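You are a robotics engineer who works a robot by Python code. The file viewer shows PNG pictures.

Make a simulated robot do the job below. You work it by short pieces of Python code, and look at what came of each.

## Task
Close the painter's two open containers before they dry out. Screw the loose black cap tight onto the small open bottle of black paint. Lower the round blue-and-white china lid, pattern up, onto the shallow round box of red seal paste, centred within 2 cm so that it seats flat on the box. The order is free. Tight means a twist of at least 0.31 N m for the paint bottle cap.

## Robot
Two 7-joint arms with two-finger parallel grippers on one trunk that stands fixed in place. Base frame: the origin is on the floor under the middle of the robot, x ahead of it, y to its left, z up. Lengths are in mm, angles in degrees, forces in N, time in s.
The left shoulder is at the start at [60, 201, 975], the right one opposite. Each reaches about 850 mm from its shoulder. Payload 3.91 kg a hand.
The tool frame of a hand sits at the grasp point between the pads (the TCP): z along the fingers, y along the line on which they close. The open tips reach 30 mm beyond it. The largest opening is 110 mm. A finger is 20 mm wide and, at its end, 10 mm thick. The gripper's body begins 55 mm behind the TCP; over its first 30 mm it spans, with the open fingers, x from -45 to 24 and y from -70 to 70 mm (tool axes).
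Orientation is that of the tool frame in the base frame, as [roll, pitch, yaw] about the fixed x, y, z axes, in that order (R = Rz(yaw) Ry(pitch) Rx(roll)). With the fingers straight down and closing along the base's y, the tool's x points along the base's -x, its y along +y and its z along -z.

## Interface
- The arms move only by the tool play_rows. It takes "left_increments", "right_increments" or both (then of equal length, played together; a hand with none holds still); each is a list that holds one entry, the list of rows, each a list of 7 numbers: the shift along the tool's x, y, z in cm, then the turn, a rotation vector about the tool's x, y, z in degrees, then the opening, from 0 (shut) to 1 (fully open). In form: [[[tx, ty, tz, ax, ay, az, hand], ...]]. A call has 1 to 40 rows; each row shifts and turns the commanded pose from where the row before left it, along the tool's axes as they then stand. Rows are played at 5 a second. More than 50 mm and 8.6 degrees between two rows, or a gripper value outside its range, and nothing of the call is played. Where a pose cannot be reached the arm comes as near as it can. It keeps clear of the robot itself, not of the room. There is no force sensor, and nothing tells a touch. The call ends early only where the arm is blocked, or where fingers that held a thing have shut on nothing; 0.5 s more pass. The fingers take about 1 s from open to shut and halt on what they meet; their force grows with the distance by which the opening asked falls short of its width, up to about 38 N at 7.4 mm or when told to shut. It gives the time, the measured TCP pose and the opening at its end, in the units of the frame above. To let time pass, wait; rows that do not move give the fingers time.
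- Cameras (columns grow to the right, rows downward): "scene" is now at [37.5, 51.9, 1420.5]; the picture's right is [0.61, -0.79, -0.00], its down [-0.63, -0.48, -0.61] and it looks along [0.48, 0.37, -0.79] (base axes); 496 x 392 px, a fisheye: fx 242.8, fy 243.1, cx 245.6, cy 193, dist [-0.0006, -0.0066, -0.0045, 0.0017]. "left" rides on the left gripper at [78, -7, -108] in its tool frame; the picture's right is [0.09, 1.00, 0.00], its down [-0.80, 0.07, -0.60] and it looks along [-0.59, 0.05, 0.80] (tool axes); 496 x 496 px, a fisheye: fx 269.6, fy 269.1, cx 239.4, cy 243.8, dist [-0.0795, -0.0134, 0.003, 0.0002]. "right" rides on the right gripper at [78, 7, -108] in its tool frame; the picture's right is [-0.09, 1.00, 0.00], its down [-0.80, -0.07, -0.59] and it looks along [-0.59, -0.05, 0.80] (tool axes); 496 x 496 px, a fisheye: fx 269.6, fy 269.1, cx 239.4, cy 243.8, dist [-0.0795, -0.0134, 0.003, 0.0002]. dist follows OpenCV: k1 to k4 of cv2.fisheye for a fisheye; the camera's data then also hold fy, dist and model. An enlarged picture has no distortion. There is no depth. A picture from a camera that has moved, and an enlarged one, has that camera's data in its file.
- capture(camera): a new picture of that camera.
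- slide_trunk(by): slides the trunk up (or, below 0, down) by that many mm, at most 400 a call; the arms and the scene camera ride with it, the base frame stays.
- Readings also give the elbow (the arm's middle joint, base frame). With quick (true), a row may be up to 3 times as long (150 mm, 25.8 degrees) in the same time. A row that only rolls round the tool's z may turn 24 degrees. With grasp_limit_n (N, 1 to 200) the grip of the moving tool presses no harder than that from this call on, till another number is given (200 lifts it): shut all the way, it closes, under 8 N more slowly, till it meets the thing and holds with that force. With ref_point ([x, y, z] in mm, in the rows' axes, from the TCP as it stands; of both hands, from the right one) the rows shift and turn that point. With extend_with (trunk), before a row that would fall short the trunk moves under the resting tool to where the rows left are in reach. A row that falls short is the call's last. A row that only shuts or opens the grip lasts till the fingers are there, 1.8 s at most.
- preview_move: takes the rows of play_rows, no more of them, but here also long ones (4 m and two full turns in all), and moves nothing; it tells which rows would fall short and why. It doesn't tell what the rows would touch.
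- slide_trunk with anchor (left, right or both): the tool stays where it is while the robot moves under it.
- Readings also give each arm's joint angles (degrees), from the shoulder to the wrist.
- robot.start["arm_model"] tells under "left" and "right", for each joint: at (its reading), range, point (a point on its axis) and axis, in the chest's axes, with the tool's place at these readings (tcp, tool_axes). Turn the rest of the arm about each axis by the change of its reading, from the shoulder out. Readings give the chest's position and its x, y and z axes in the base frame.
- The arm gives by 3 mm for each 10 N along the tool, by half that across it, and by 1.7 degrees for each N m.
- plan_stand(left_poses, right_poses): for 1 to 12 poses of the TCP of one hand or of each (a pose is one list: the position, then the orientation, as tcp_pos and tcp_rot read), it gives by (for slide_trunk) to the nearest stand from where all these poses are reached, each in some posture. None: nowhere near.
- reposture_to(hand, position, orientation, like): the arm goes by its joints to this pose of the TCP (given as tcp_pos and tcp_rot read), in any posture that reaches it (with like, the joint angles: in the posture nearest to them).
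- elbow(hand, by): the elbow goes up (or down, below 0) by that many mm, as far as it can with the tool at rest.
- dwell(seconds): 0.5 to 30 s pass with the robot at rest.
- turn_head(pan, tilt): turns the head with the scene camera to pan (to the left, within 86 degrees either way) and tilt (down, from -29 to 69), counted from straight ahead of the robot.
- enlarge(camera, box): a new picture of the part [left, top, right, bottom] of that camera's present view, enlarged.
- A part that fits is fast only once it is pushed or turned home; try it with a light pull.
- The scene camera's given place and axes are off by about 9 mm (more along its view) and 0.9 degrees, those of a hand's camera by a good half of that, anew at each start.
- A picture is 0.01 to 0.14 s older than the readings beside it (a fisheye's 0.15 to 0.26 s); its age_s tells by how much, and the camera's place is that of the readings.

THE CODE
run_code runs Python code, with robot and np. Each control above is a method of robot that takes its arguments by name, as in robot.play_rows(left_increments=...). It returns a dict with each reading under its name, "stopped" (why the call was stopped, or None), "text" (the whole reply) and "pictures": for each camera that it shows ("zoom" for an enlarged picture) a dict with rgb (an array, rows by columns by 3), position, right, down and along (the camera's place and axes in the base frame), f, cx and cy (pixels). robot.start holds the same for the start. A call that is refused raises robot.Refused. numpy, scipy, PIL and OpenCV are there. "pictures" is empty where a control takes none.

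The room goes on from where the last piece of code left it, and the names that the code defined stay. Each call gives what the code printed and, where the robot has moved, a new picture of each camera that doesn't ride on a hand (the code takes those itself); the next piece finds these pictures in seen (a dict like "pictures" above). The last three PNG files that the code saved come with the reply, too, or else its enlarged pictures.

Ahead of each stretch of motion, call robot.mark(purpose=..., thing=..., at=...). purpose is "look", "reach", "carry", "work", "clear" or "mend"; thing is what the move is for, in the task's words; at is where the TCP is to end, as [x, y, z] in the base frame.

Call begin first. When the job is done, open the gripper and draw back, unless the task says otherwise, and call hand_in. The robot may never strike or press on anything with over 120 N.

Request:
begin()

```text
The code runs in /workdir/runs/start0.
time_s: 0.0
left_tcp_pos: [330.9, 436.2, 1023.1]
left_tcp_rot: [-179.9, -0.1, 180.0]
left_grip_width: 109.9
left_joint angles: [21.7, -2.1, -4.2, 95.5, -18.5, 78.1, -23.4]
left_elbow: [47.8, 314.0, 1292.9]
right_tcp_pos: [446.6, 3.7, 1026.1]
right_tcp_rot: [-180.0, -0.1, 179.9]
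right_grip_width: 110.0
right_joint angles: [-29.2, 33.3, 10.7, 78.2, -21.5, 82.7, 44.2]
right_elbow: [222.1, -212.4, 1272.2]
trunk travel left (down, up): [-419.0, 171.0]
chest position: [2.2, 1.3, 974.8]
chest axes: [[1.0, 0.0004, -0.0014], [-0.0004, 1.0, -0.0009], [0.0014, 0.0009, 1.0]]
head pan, tilt: [37.7, 52.2]
at 0 s; pictures: scene
```

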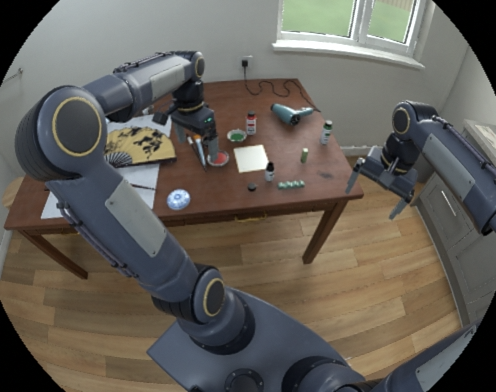

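```python
from PIL import Image
import cv2
print(robot.start.keys())
print(robot.start['arm_model'])
p=robot.start['pictures']['scene']
print({k:v for k,v in p.items() if k!='rgb'})
z1=robot.enlarge(camera='scene',box=[150,100,340,230])
print(z1['text'])
print({k:v for k,v in z1['pictures']['zoom'].items() if k!='rgb'}, z1['pictures']['zoom']['rgb'].shape)
Image.fromarray(z1['pictures']['zoom']['rgb']).save('z1.png')
l=robot.capture(camera='left'); r=robot.capture(camera='right')
Image.fromarray(l['pictures']['left']['rgb']).save('l.png')
Image.fromarray(r['pictures']['right']['rgb']).save('r.png')
print({k:v for k,v in l['pictures']['left'].items() if k!='rgb'})
```

```text
dict_keys(['stopped', 'text', 'time_s', 'left_tcp_pos', 'left_tcp_rot', 'left_grip_width', 'left_joint angles', 'left_elbow', 'right_tcp_pos', 'right_tcp_rot', 'right_grip_width', 'right_joint angles', 'right_elbow', 'trunk travel left (down, up)', 'chest position', 'chest axes', 'head pan, tilt', 'pictures', 'arm_model'])
{'left': {'at': [21.73, -2.08, -4.21, 95.5, -18.51, 78.11, -23.44], 'range': [[-129.0, 129.0], [-84.0, 118.0], [-147.0, 147.0], [2.0, 152.0], [-164.0, 164.0], [-115.0, 115.0], [-172.0, 172.0]], 'point': [[58.8, 145.5, -150.7], [58.6, 200.5, 0.5], [55.1, 233.9, 96.2], [46.8, 311.8, 319.4], [136.4, 350.7, 299.0], [326.9, 433.4, 255.7], [327.1, 433.5, 185.7]], 'axis': [[-0.0013, 0.3421, 0.9397], [-0.3699, 0.8729, -0.3183], [0.035, -0.3292, -0.9436], [-0.437, 0.8441, -0.3107], [-0.898, -0.3898, 0.2042], [-0.3982, 0.9173, 0.0], [-0.0018, -0.0008, 1.0]], 'slides': [False, False, False, False, False, False, False], 'tcp': [327.3, 433.6, 50.7], 'tool_axes': [[-1.0, -0.0004, -0.0018], [-0.0004, 1.0, 0.0008], [0.0018, 0.0008, -1.0]]}, 'right': {'at': [-29.17, 33.26, 10.75, 78.15, -21.54, 82.72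, 44.17], 'range': [[-129.0, 129.0], [-84.0, 118.0], [-147.0, 147.0], [2.0, 152.0], [-164.0, 164.0], [-115.0, 115.0], [-172.0, 172.0]], 'point': [[58.8, -147.0, -151.0], [58.6, -202.3, 0.1], [107.1, -206.0, 89.1], [220.1, -214.6, 296.8], [291.1, -145.5, 284.4], [442.1, 1.2, 257.9], [442.2, 1.2, 187.9]], 'axis': [[0.0013, 0.3437, -0.9391], [-0.4878, 0.82, 0.2995], [0.4777, -0.0364, 0.8778], [-0.6155, 0.699, 0.364], [0.7116, 0.6915, -0.1247], [-0.697, 0.7171, -0.0004], [0.0017, 0.0011, -1.0]], 'slides': [False, False, False, False, False, False, False], 'tcp': [442.4, 1.4, 52.9], 'tool_axes': [[-1.0, -0.0003, -0.0017], [-0.0003, 1.0, 0.0011], [0.0017, 0.0011, -1.0]]}}
{'position': array([  37.5,   51.9, 1420.5]), 'right': array([ 6.115e-01, -7.912e-01, -2.000e-04]), 'down': array([-0.626 , -0.4837, -0.6118]), 'along': array([ 0.484 ,  0.3742, -0.791 ]), 'f': 242.8, 'cx': 245.6, 'cy': 193.0, 'fy': 243.1, 'dist': array([-0.0006, -0.0066, -0.0045,  0.0017]), 'model': 'fisheye', 'age_s': 0.215}
2.34 times; it has an f, cx and cy of its own
{'position': array([  37.5,   51.9, 1420.5]), 'right': array([ 6.115e-01, -7.912e-01, -2.000e-04]), 'down': array([-0.626 , -0.4837, -0.6118]), 'along': array([ 0.484 ,  0.3742, -0.791 ]), 'f': 568.5, 'cx': 249.5, 'cy': 323.1, 'age_s': 0.215} (496, 496, 3)
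{'position': array([ 252.1,  428.3, 1133.1]), 'right': array([-0.0885,  0.996 , -0.0011]), 'down': array([0.8014, 0.0718, 0.5937]), 'along': array([ 0.5914,  0.0517, -0.8047]), 'f': 269.6, 'cx': 239.4, 'cy': 243.8, 'fy': 269.1, 'dist': array([-0.0795, -0.0134,  0.003 ,  0.0002]), 'model': 'fisheye', 'age_s': 0.189}
at 0 s; pictures: z1.png, l.png, r.png
```

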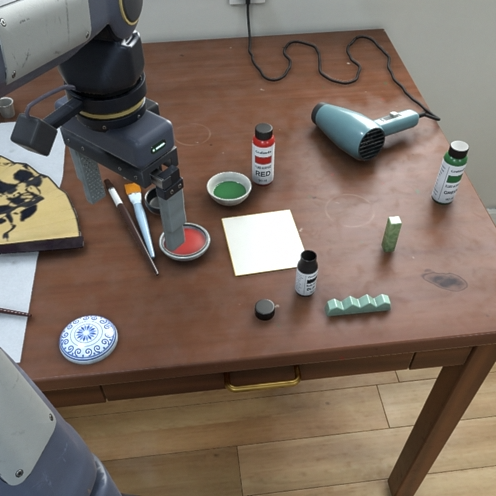

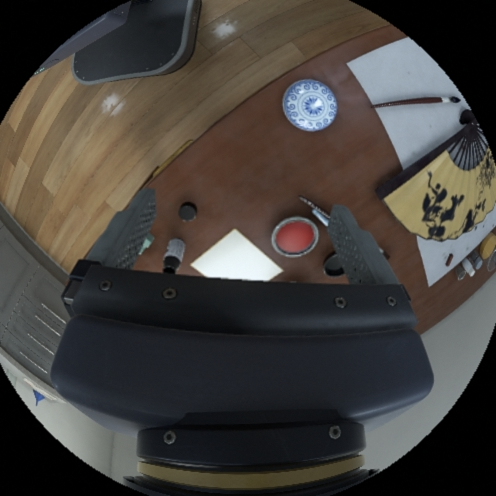

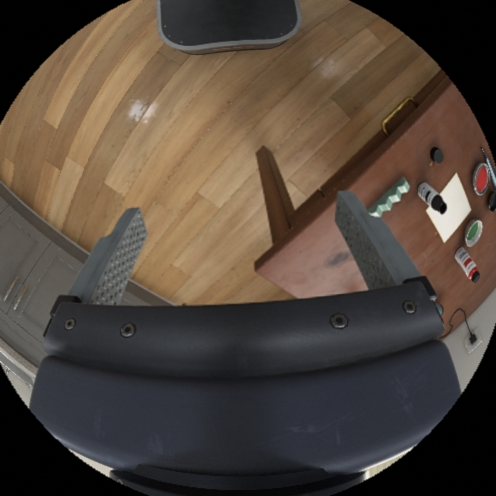

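```python
def zoom(cam,box,name):
    z=robot.enlarge(camera=cam,box=box)['pictures']['zoom']
    im=Image.fromarray(z['rgb']).resize((992,992),Image.BICUBIC)
    im.save(name+'.png')
    return z
def ray(p,u,v):
    if p.get('model')=='fisheye':
        K=np.array([[p['f'],0,p['cx']],[0,p['fy'],p['cy']],[0,0,1.]])
        x,y=cv2.fisheye.undistortPoints(np.array([[[u,v]]],float),K,np.array(p['dist'],float))[0,0]
    else:
        x=(u-p['cx'])/p['f']; y=(v-p['cy'])/p.get('fy',p['f'])
    d=x*np.array(p['right'])+y*np.array(p['down'])+np.array(p['along'])
    return np.array(p['position'],float),d/np.linalg.norm(d)
def ray2(p,u,v): return ray(p,(u+.5)/2-.5,(v+.5)/2-.5)
def tri(rs):
    A=np.zeros((3,3));b=np.zeros(3)
    for o,d in rs:
        M=np.eye(3)-np.outer(d,d);A+=M;b+=M@o
    x=np.linalg.solve(A,b)
    return x,[np.linalg.norm(np.cross(x-o,d)) for o,d in rs]
def onz(r,z):
    o,d=r; return o+d*(z-o[2])/d[2]
def proj(p,X):
    X=np.atleast_2d(X)-np.array(p['position'])
    c=np.stack([X@np.array(p['right']),X@np.array(p['down']),X@np.array(p['along'])],1)
    if p.get('model')=='fisheye':
        K=np.array([[p['f'],0,p['cx']],[0,p['fy'],p['cy']],[0,0,1.]])
        return cv2.fisheye.distortPoints((c[:,:2]/c[:,2:])[None],K,np.array(p['dist'],float))[0]
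    return c[:,:2]/c[:,2:]*p['f']+[p['cx'],p['cy']]
zs1=zoom('scene',[235,145,295,205],'a')
zl1=zoom('left',[140,190,230,280],'b')
zr1=zoom('right',[390,135,480,225],'c')
for z in (zs1,zl1,zr1): print({k:v for k,v in z.items() if k!='rgb'})
```

```text
{'position': array([  37.5,   51.9, 1420.5]), 'right': array([ 6.115e-01, -7.912e-01, -2.000e-04]), 'down': array([-0.626 , -0.4837, -0.6118]), 'along': array([ 0.484 ,  0.3742, -0.791 ]), 'f': 1850.3, 'cx': 95.5, 'cy': 389.1, 'age_s': 0.215}
{'position': array([ 252.1,  428.3, 1133.1]), 'right': array([-0.0885,  0.996 , -0.0011]), 'down': array([0.8014, 0.0718, 0.5937]), 'along': array([ 0.5914,  0.0517, -0.8047]), 'f': 1364.1, 'cx': 543.6, 'cy': 297.0, 'age_s': 0.189}
{'position': array([ 367. ,   10.7, 1133.8]), 'right': array([ 8.810e-02,  9.961e-01, -1.000e-04]), 'down': array([ 0.8015, -0.0708,  0.5938]), 'along': array([ 0.5915, -0.0524, -0.8046]), 'f': 432.8, 'cx': -281.2, 'cy': 441.4, 'age_s': 0.227}
at 0 s; pictures: a.png, b.png, c.png
```

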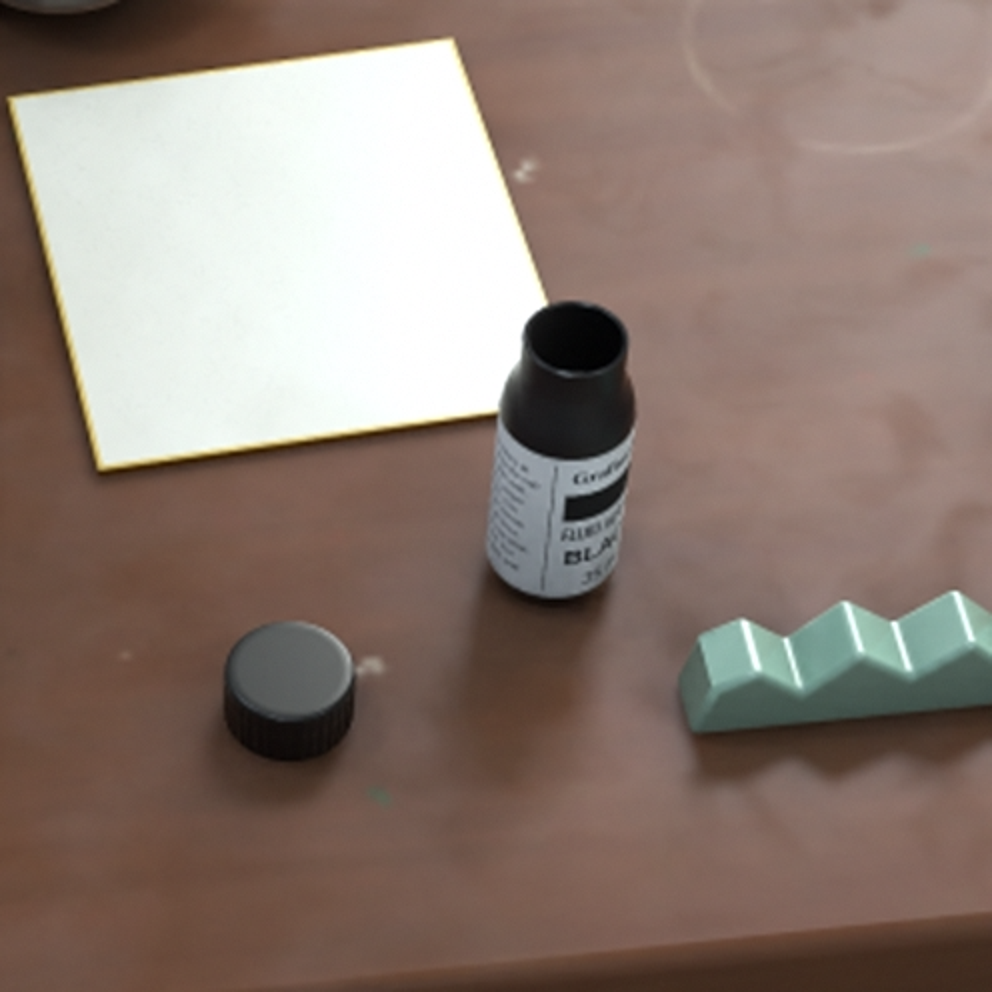

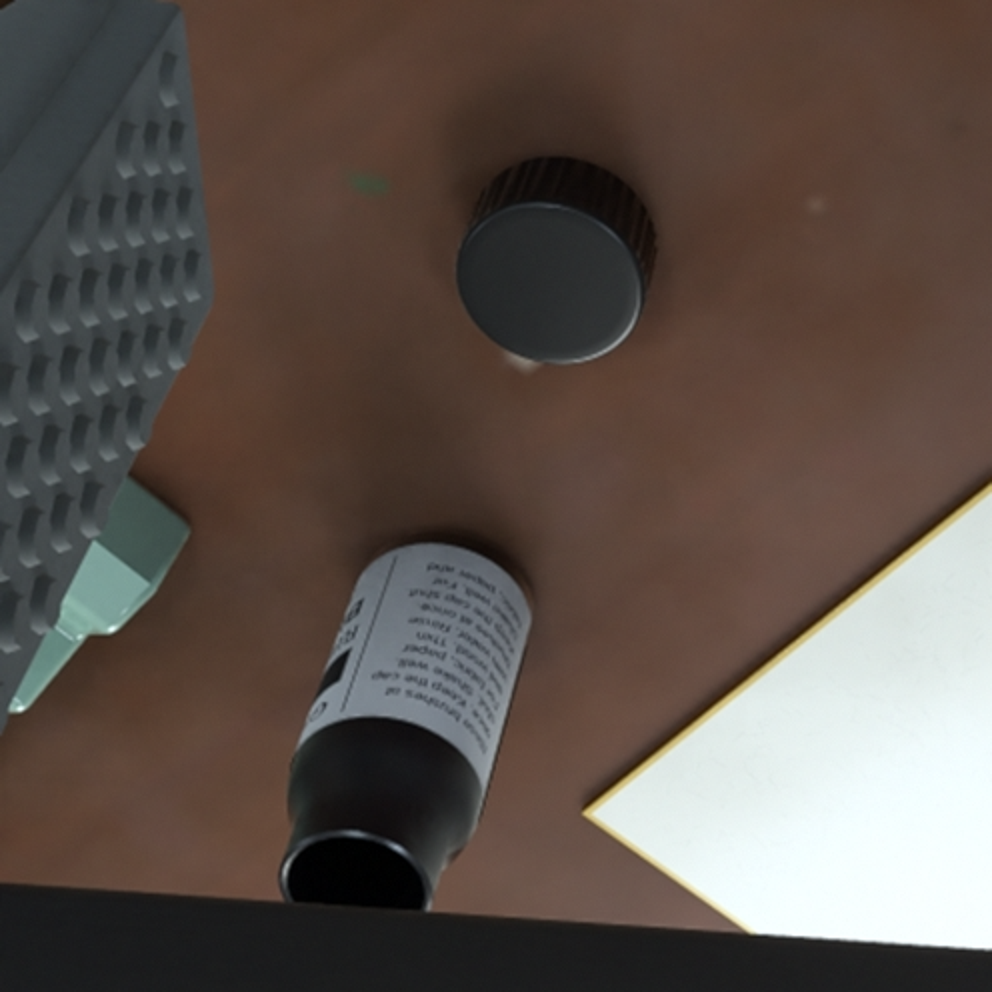

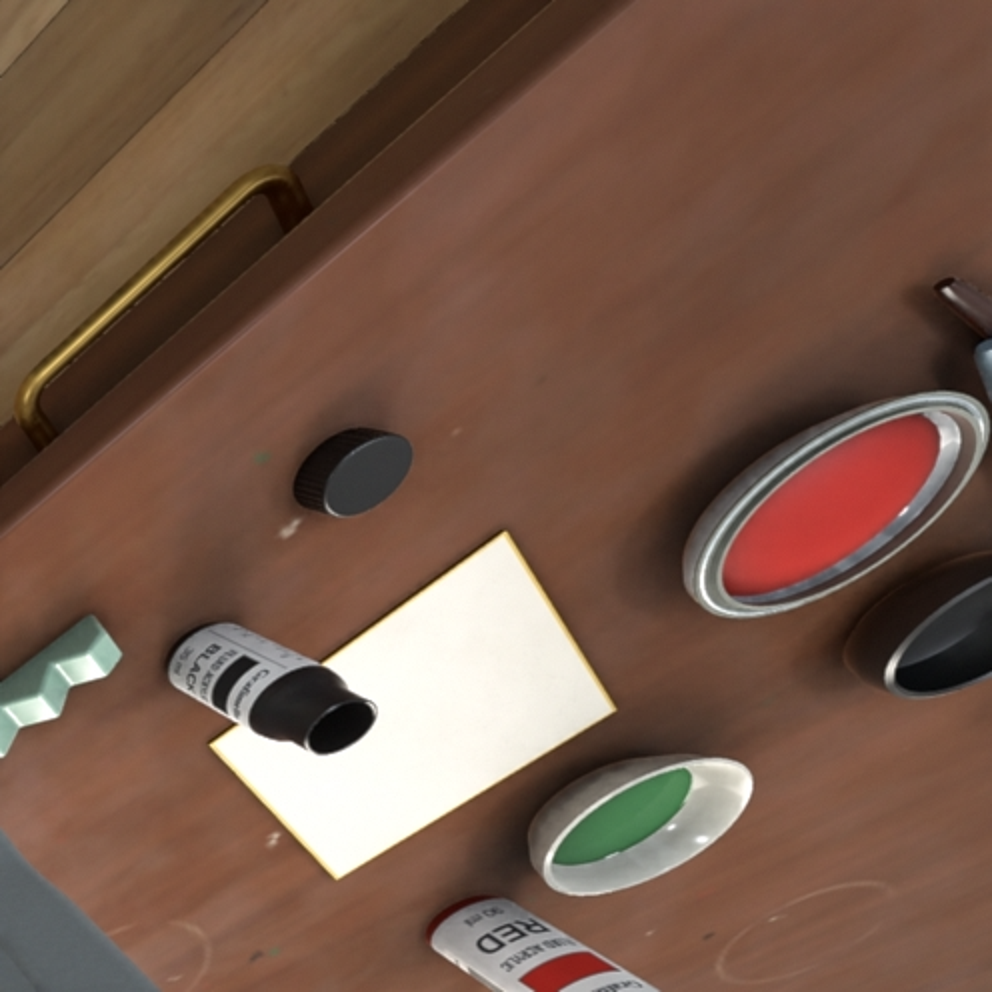

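```python
np.set_printoptions(precision=1,suppress=True)
pts={'captop':[(289,670),(551,283),(368,476)],
'mouth':[(576,339),(356,884),(342,727)],
'green':[(380,796),(369,184),(262,458)],
'spot':[(126,655),(815,204),(456,432)],
'pc1':[(100,470),None,(506,532)],
'pc2':[None,(584,813),(210,742)],
'pc3':[(454,39),None,(337,880)],
'pc4':[(8,98),None,(616,711)],
'spot2':[(524,170),None,(274,839)],
}
for k,v in pts.items():
    rs=[ray2(z,*q) for z,q in zip((zs1,zl1,zr1),v) if q]
    print(k,*tri(rs), tri(rs[1:])[0] if len(rs)==3 else '')
zs2=zoom('scene',[160,140,240,220],'a')
zl2=zoom('left',[265,65,355,155],'b')
zl3=zoom('left',[255,190,345,280],'c')
```

```text
captop [471.3 363.2 768.8] [np.float64(3.419362076920319), np.float64(2.9381529604308843), np.float64(1.0802491987747838)] [470.1 364.7 767.8]
mouth [545.5 341.4 829.1] [np.float64(3.952734754004842), np.float64(4.657682319695601), np.float64(2.522942398118417)] [543.9 342.9 828.5]
green [465.2 332.5 752.9] [np.float64(3.406543630955277), np.float64(2.769359771009176), np.float64(1.2172057955653617)] [464.  334.  752.1]
spot [461.4 402.5 755. ] [np.float64(3.0396012724087216), np.float64(2.7386137643451707), np.float64(0.8708923276784438)] [460.3 403.8 754.1]
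pc1 [499.6 436.9 764.1] [np.float64(0.10480064191657225), np.float64(0.10480064191668169)] 
pc2 [591.2 365.3 754.6] [np.float64(2.33540101209144), np.float64(2.3354010120916127)] 
pc3 [676.4 457.9 766.1] [np.float64(0.2974885589902987), np.float64(0.2974885589901964)] 
pc4 [587.8 537.9 764.3] [np.float64(0.11083511128174094), np.float64(0.11083511128170871)] 
spot2 [649.6 416.8 762.4] [np.float64(0.10193510241116262), np.float64(0.10193510241118915)]
at 0 s; pictures: a.png, b.png, c.png
```

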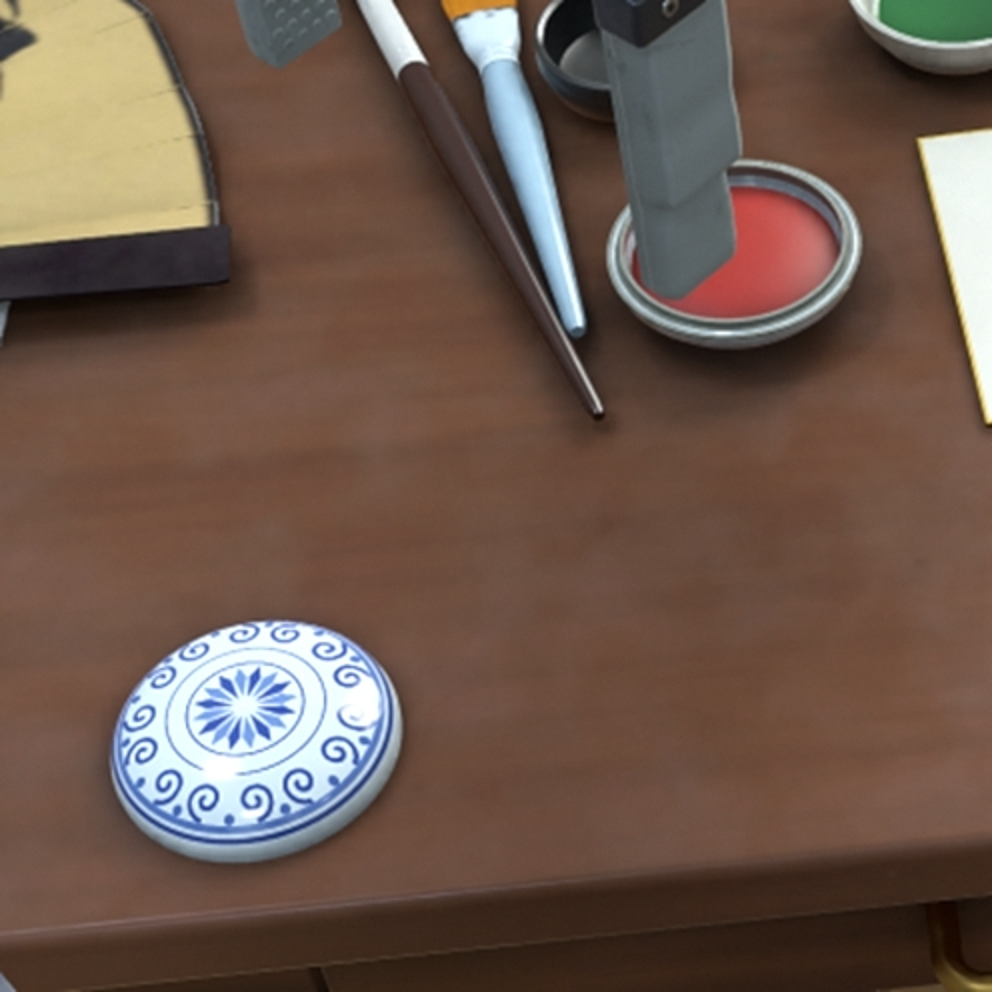

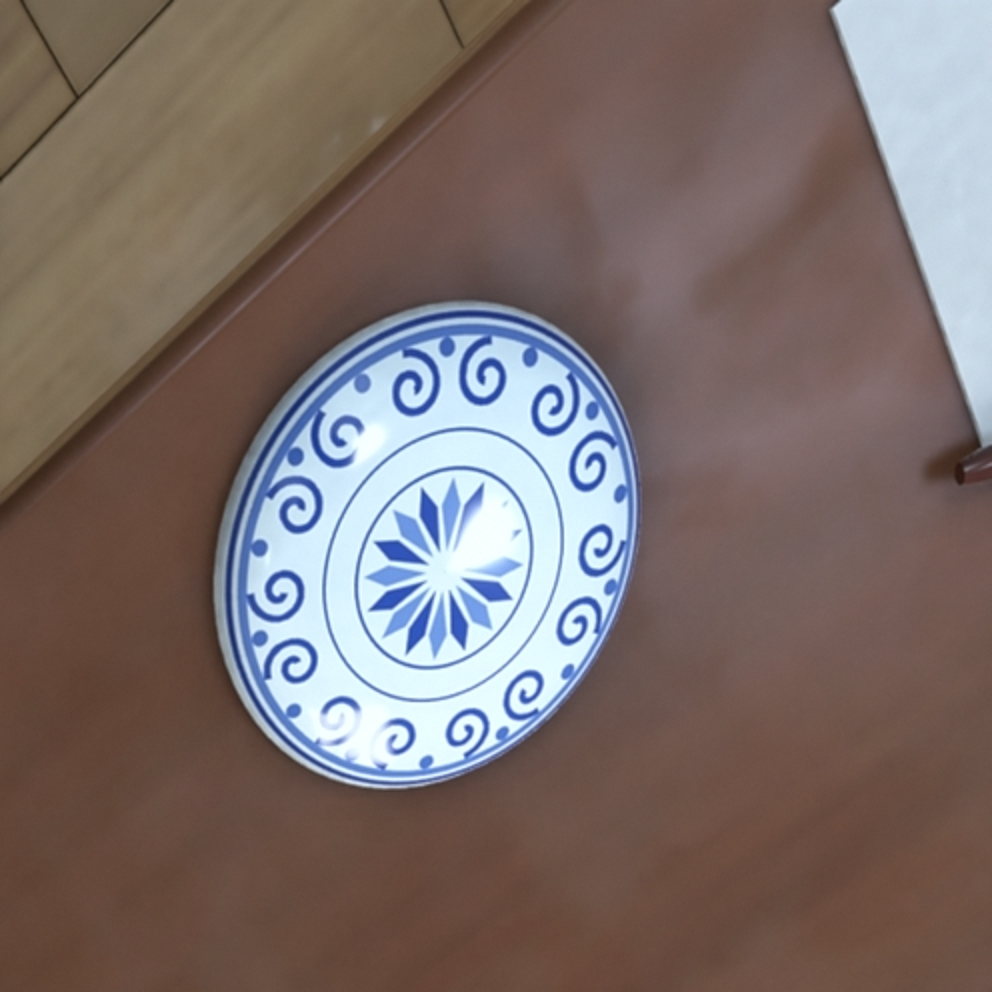

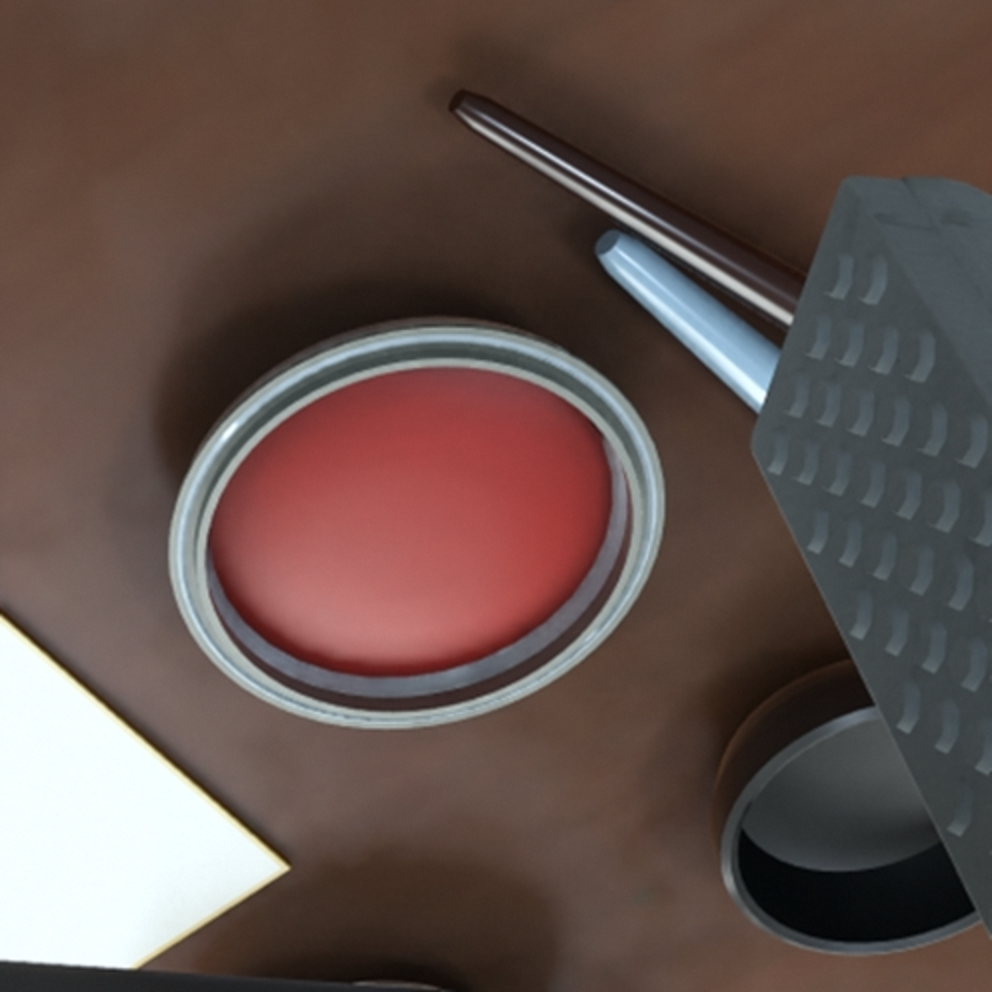

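```python
zs3=zoom('scene',[265,130,365,230],'a')
zr2=zoom('right',[240,160,420,320],'b')
zl4=zoom('left',[170,180,330,300],'c')
print(tri([ray2(zs2,245,705),ray2(zl2,444,570)]))
print(tri([ray2(zs2,735,247),ray2(zl3,420,540),ray2(zr1,846,511)]))
```

```text
(array([277.1, 529.7, 776.4]), [np.float64(0.06486339453373875), np.float64(0.06486339453363499)])
(array([496.3, 541.8, 779.9]), [np.float64(2.8167379209395365), np.float64(3.2860093295110295), np.float64(1.408138640991796)])
at 0 s; pictures: a.png, b.png, c.png
```

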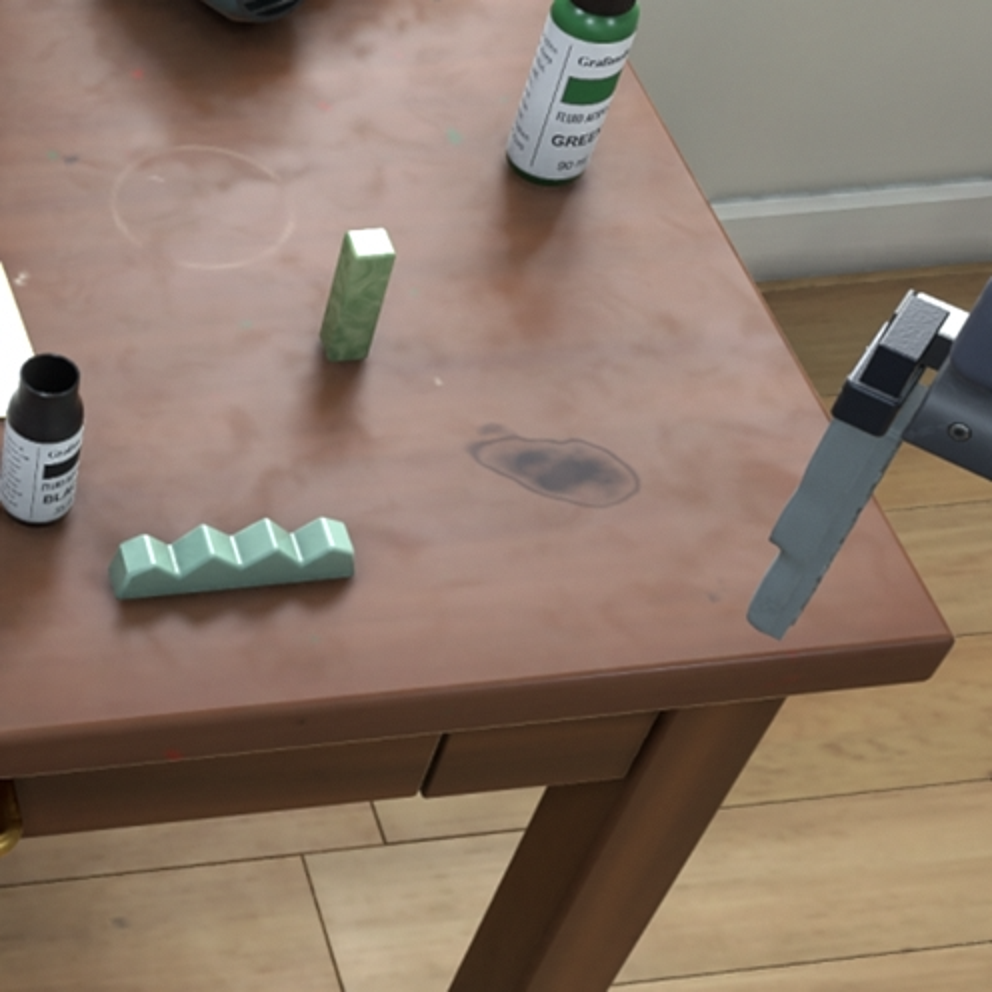

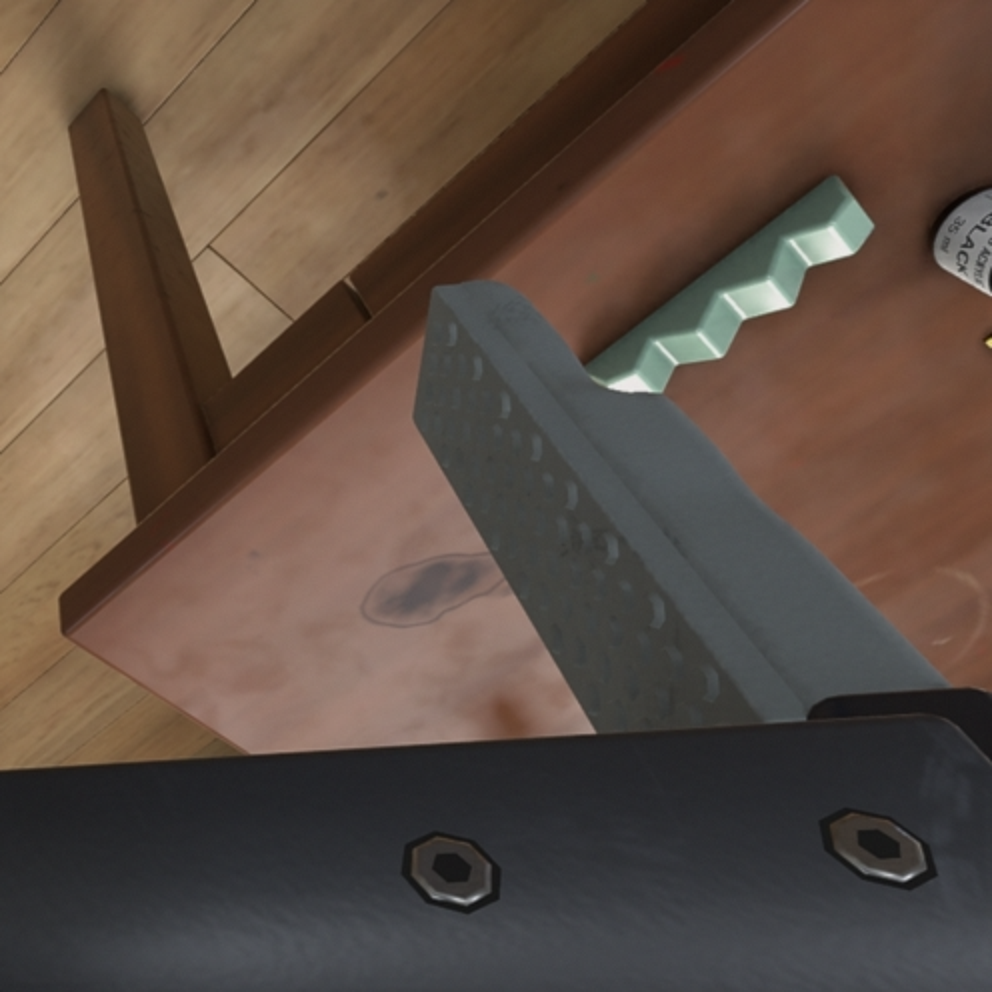

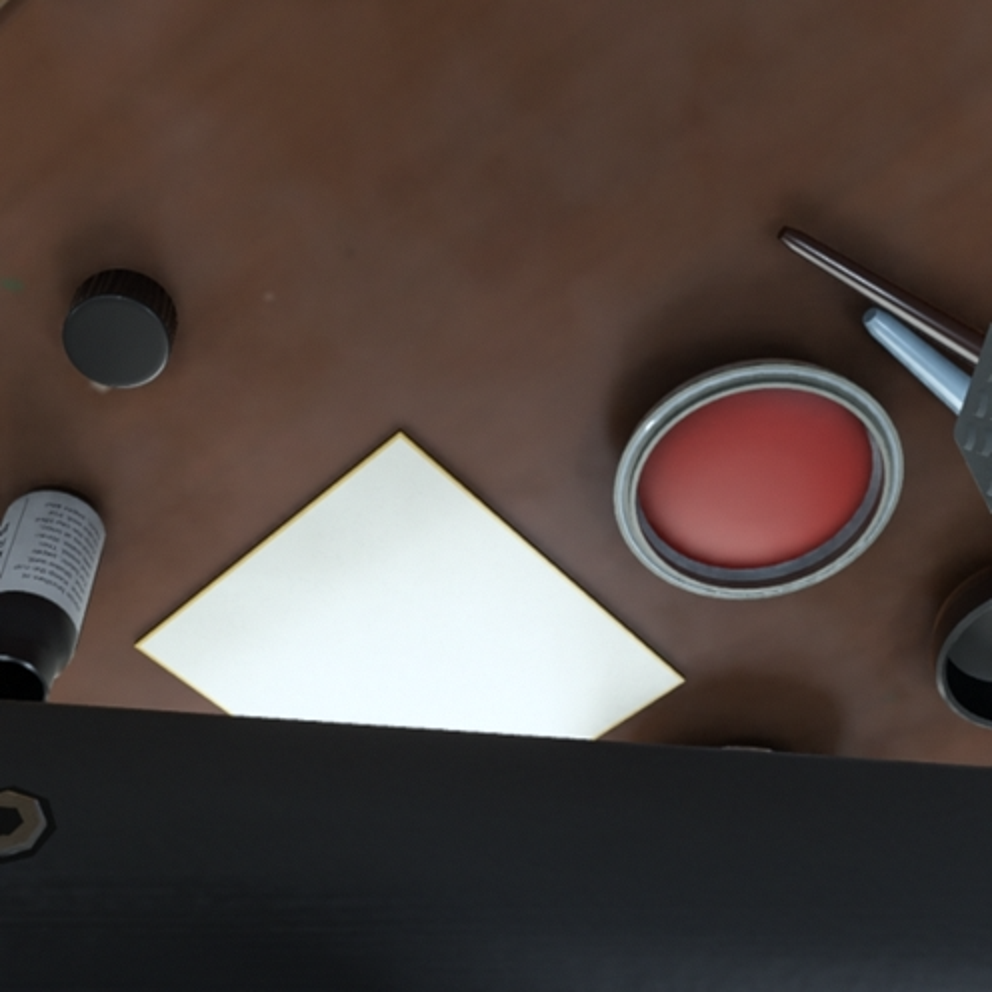

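```python
from scipy.optimize import least_squares
from scipy.spatial.transform import Rotation as Rot
for z in (zs1,zs2,zs3): z['cam']='scene'
for z in (zl1,zl2,zl3,zl4): z['cam']='left'
for z in (zr1,zr2): z['cam']='right'
def zoom(cam,box,name):
    z=robot.enlarge(camera=cam,box=[int(round(b)) for b in box])['pictures']['zoom']; z['cam']=cam
    Image.fromarray(z['rgb']).resize((992,992),Image.BICUBIC).save(name+'.png')
    return z
obs=[]
for k,v in pts.items():
    for z,q in zip((zs1,zl1,zr1),v):
        if q: obs.append((k,z,q))
obs+=[('pc1',zl4,(400,431)),('pc2',zl4,(134,646)),('pc4',zl4,(685,681)),('pc4',zl3,(291,868)),('pc4',zs2,(918,139)),
('lidtop',zs2,(245,705)),('lidtop',zl2,(444,570)),
('brush',zs2,(599,414)),('brush',zl3,(457,101)),('brush',zr1,(941,286)),
('fl1',zs3,(302,856)),('fl1',zr2,(211,245)),('fl2',zs3,(120,922)),('fl2',zr2,(381,193)),
('tc',zs3,(952,638)),('tc',zr2,(64,634)),('red',zs3,(173,755)),('red',zr2,(671,65)),('spot3',zs3,(712,597)),('spot3',zr2,(253,553))]
tablepts={'green','spot','spot2','spot3'}; paperpts={'pc1','pc2','pc3','pc4'}; floorpts={'fl1','fl2'}
cams=['scene','left','right']; D={c:np.zeros(6) for c in cams}
def corr(p,d=None):
    d=D[p['cam']] if d is None else d
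    R=np.stack([p['right'],p['down'],p['along']],1)
    q=dict(p); q['position']=np.array(p['position'])+R@d[:3]
    R2=R@Rot.from_rotvec(np.radians(d[3:])).as_matrix()
    q['right'],q['down'],q['along']=R2.T
    return q
def proj2(p,X): return (proj(p,X)+.5)*2-.5
extra=[]
def bundle(verbose=True):
    global D,P,ZT
    names=sorted({o[0] for o in obs})
    X0=[tri([ray2(z,*q) for k,z,q in obs if k==n])[0] for n in names]
    def res(x,v=False):
        d={c:x[6*i:6*i+6] for i,c in enumerate(cams)}; zt=x[18]; Pp=dict(zip(names,x[19:].reshape(-1,3)))
        r=[]
        for k,z,q in obs:
            e=proj2(corr(z,d[z['cam']]),Pp[k])[0]-q
            s=np.hypot(1.5,2*z['f']*0.0008)
            r+=list(e/s)
            if v and np.linalg.norm(e/s)>1.5: print('  res',k,z['cam'],e)
        for c in cams:
            s=[5,5,7,.55,.55,.55] if c=='scene' else [3,3,4,.3,.3,.3]
            r+=list(d[c]/s)
        for n in names:
            if n in tablepts: r.append((Pp[n][2]-zt)/.2)
            if n in paperpts: r.append((Pp[n][2]-zt-1.5)/.7)
            if n in floorpts: r.append(Pp[n][2]/2)
        for f in extra: r+=list(f(d,Pp,zt))
        return np.array(r)
    s=least_squares(res,np.r_[np.zeros(18),755,np.ravel(X0)],loss='soft_l1',f_scale=2)
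    x=s.x; D={c:x[6*i:6*i+6] for i,c in enumerate(cams)}; ZT=x[18]; P=dict(zip(names,x[19:].reshape(-1,3)))
    sd=np.sqrt(np.diag(np.linalg.inv(s.jac.T@s.jac)))
    if verbose:
        res(x,True)
        print('cost',s.cost,'ZT',ZT,sd[18])
        for c in cams: print(c,np.round(D[c],2).tolist())
        for i,n in enumerate(names): print(n,P[n],sd[19+3*i:22+3*i])
bundle()
```

```text
res fl1 scene [  1.8 112.4]
  res fl1 right [36.5  2.9]
cost 146.41637385989125 ZT 748.5404895907781 5.165546581564744
scene [-3.72, -1.56, -0.39, -0.43, 0.19, -0.11]
left [-0.8, 2.03, -5.63, 0.13, -0.06, -0.17]
right [-0.42, -1.95, 8.1, 0.21, -0.07, -0.01]
brush [427.9 538.4 753.6] [3.7 3.9 5.2]
captop [472.5 361.1 763.2] [3.8 2.9 5.1]
fl1 [857.5 232.9   0.1] [6.4 5.8 2. ]
fl2 [807.8 365.9  -0. ] [5.7 5.1 2. ]
green [465.7 329.8 748.5] [3.7 2.7 5.2]
lidtop [275.5 531.7 768. ] [3.2 3.8 5.9]
mouth [546.5 339.1 824.9] [4.1 2.8 4.7]
pc1 [503.1 441.5 750.2] [4.  3.3 5.2]
pc2 [593.9 361.9 750.4] [4.6 3.1 5.2]
pc3 [683.7 464.1 750.3] [5.4 3.8 5.2]
pc4 [592.5 543.8 750.1] [4.7 4.2 5.2]
red [489.5 231.3 725.6] [4.  2.8 5.9]
spot [462.7 401.1 748.5] [3.8 3.1 5.2]
spot2 [655.  420.6 748.5] [5.1 3.5 5.2]
spot3 [673.5  93.2 748.5] [5.3 2.8 5.2]
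tc [706.    9.4 756. ] [15.5  3.2 16. ]
at 0 s; pictures: none, as the robot has not moved
```

```python
obs=[o for o in obs if o[0]!='fl1']
bundle()
print(proj2(corr(zs3),onz(ray2(corr(zr2),211,245),0)))
zl5=zoom('left',[80,140,420,340],'a')
zr3=zoom('right',[60,140,440,340],'b')
zs4=zoom('scene',[335,145,425,235],'c')
```

```text
cost 7.500120414969719 ZT 749.3448093389273 4.998078386231391
scene [-3.16, 1.71, 0.26, -0.18, 0.15, -0.14]
left [-0.94, 2.21, -5.98, 0.07, -0.03, -0.14]
right [0.41, -1.07, 6.51, 0.22, -0.19, -0.03]
brush [428.1 538.5 754.4] [3.7 3.9 5. ]
captop [472.6 361.3 764.1] [3.7 2.9 4.9]
fl2 [809.8 366.9  -0. ] [5.6 5.1 2. ]
green [465.8 330.1 749.3] [3.6 2.7 5. ]
lidtop [275.8 532.1 767.8] [3.2 3.8 5.8]
mouth [546.5 339.2 825.8] [4.  2.8 4.5]
pc1 [503.3 441.6 751. ] [3.9 3.3 5. ]
pc2 [594.1 362.1 751.2] [4.4 3.  5.1]
pc3 [684.3 464.5 751. ] [5.2 3.8 5. ]
pc4 [593.  544.  750.9] [4.6 4.1 5.1]
red [489.6 231.5 726.5] [3.8 2.8 5.7]
spot [462.9 401.2 749.3] [3.6 3.1 5. ]
spot2 [655.4 420.9 749.3] [5.  3.4 5. ]
spot3 [673.8  93.5 749.3] [5.2 2.8 5. ]
tc [715.5   9.3 747.1] [15.6  3.2 16.2]
[[ 347.7 1010.3]]
at 0 s; pictures: a.png, b.png, c.png
```

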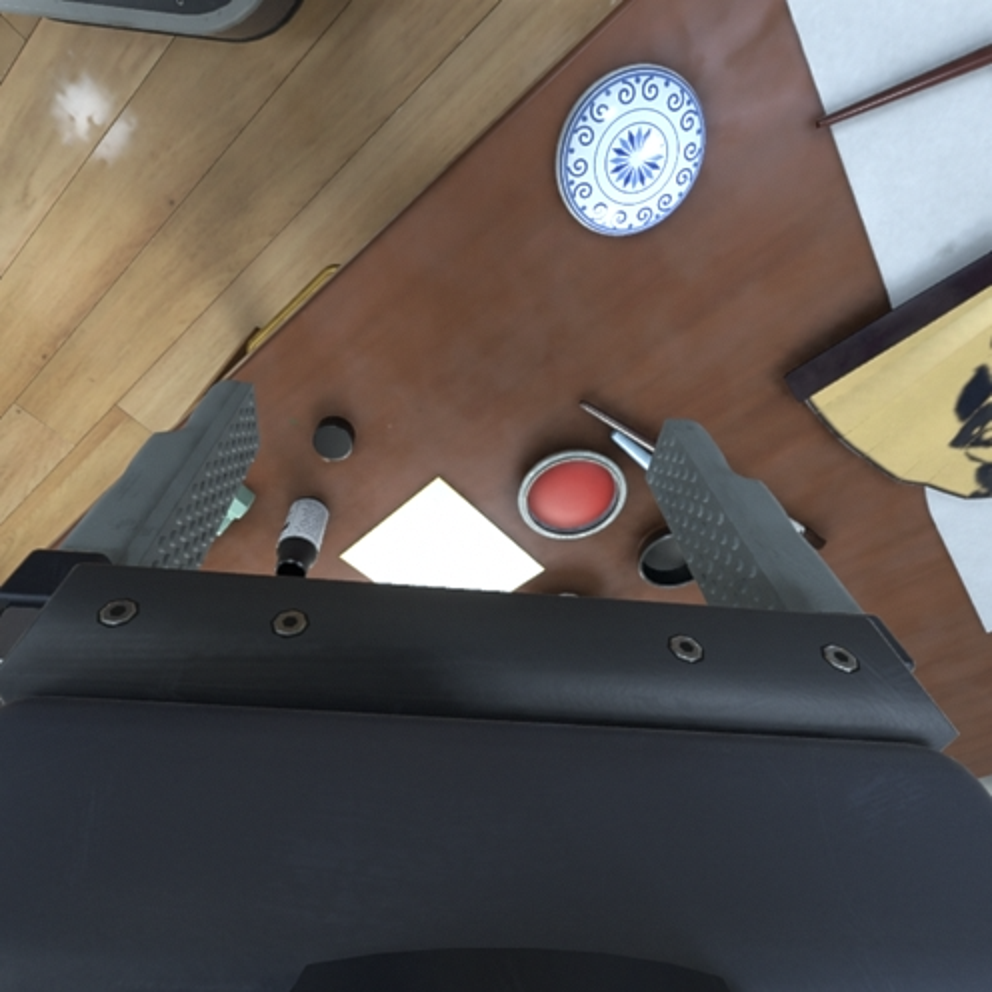

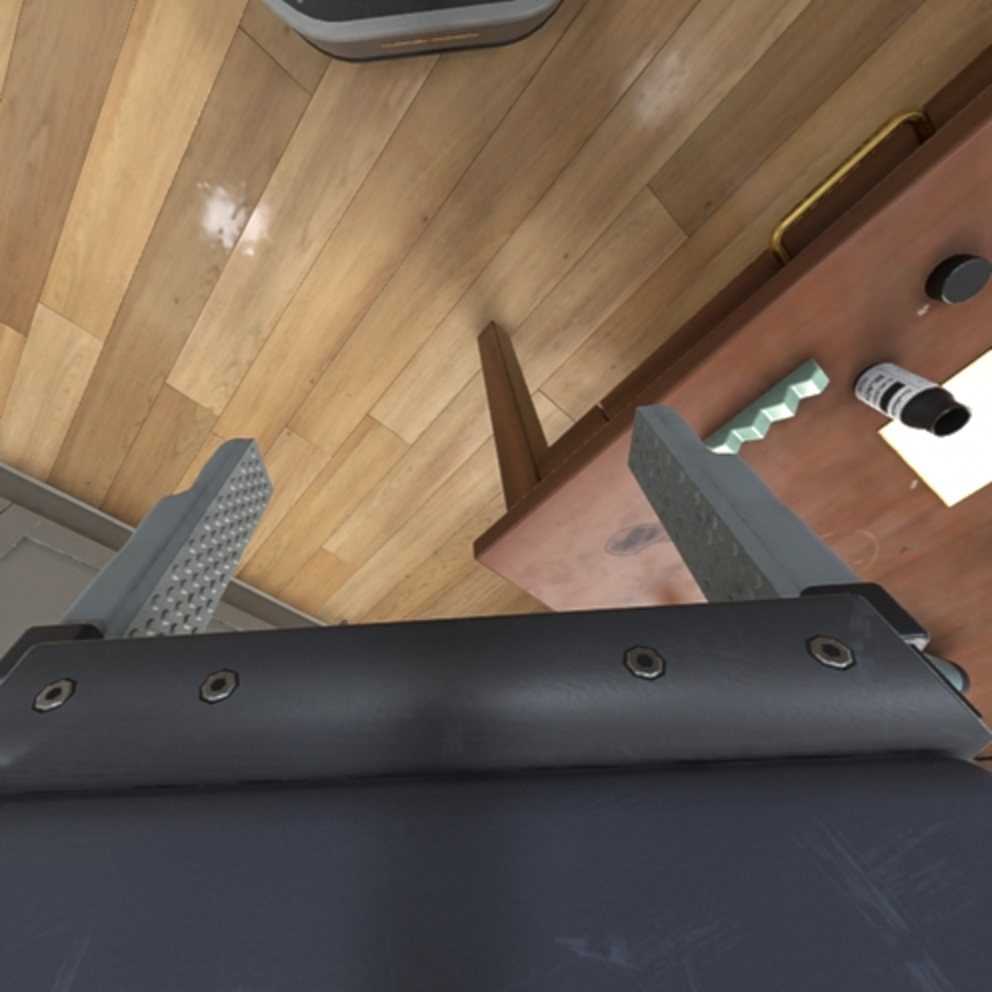

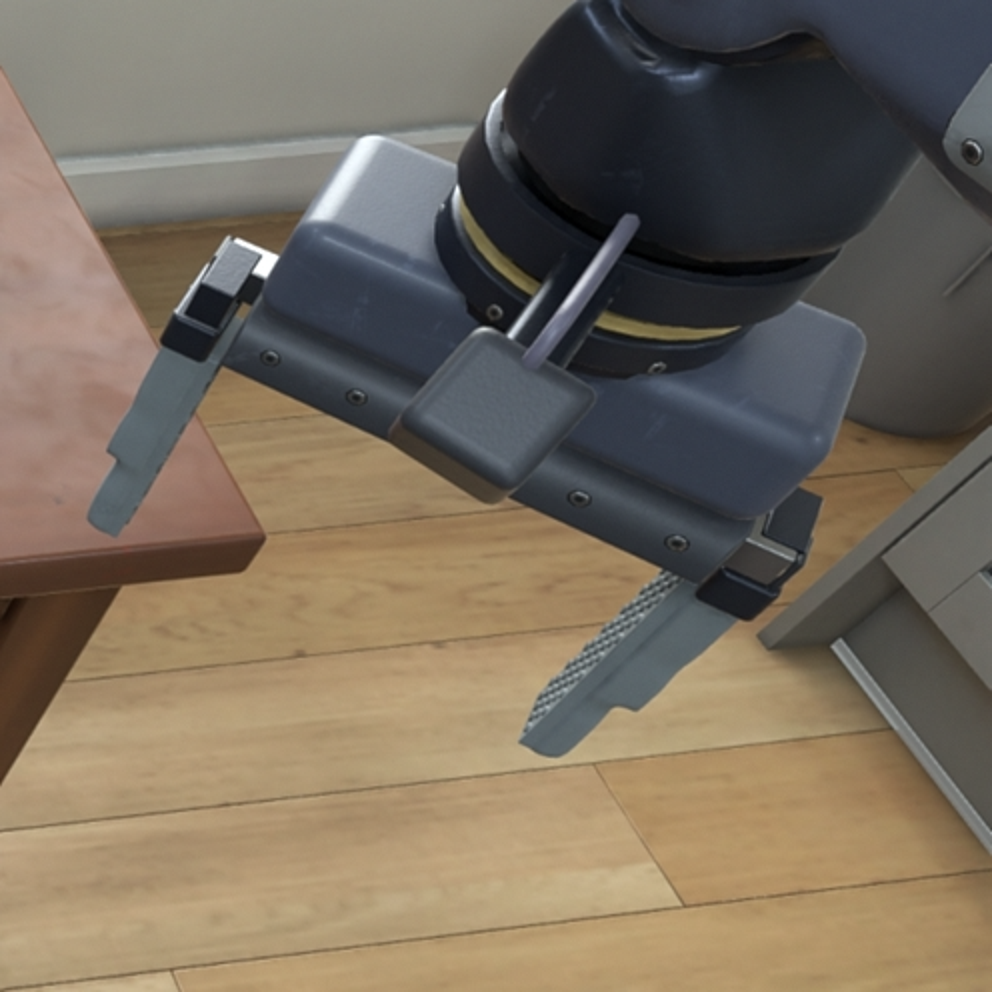

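```python
S=dict(robot.start)
def pose(h,s=None):
    s=s or S
    return np.array(s[h+'_tcp_pos'],float),Rot.from_euler('xyz',s[h+'_tcp_rot'],degrees=True).as_matrix()
TL,TR=pose('left'),pose('right')
for z,T in ((zl5,TL),(zr3,TR),(zs4,TR)):
    tips=np.array([[10,-55,30],[-10,-55,30],[10,55,30],[-10,55,30]])@T[1].T+T[0]
    print(proj2(z,tips).tolist()); print(' corr',proj2(corr(z),tips).round().tolist())
zl6=zoom('left',[120,165,180,225],'a')
zl7=zoom('left',[305,185,365,245],'b')
zr4=zoom('right',[110,190,170,250],'c')
```

```text
[[242.8295661758259, 388.18824232465903], [251.4165750353975, 454.5823160291421], [659.4016749260608, 421.7720888139859], [638.3771051827471, 483.50102745899846]]
 corr [[255.0, 385.0], [262.0, 449.0], [655.0, 418.0], [635.0, 478.0]]
[[272.56464236495196, 441.096947303244], [289.91826091204564, 492.38471244897266], [621.3230458378002, 413.78076634194946], [613.6441588210698, 468.8732348812481]]
 corr [[266.0, 444.0], [284.0, 497.0], [630.0, 415.0], [621.0, 472.0]]
[[505.8991499835024, 746.806708770138], [527.0436175939685, 697.1308327559104], [114.96390663297029, 547.2435506753177], [141.50020919344297, 504.93028754358903]]
 corr [[510.0, 737.0], [531.0, 688.0], [120.0, 538.0], [147.0, 496.0]]
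at 0 s; pictures: a.png, b.png, c.png
```

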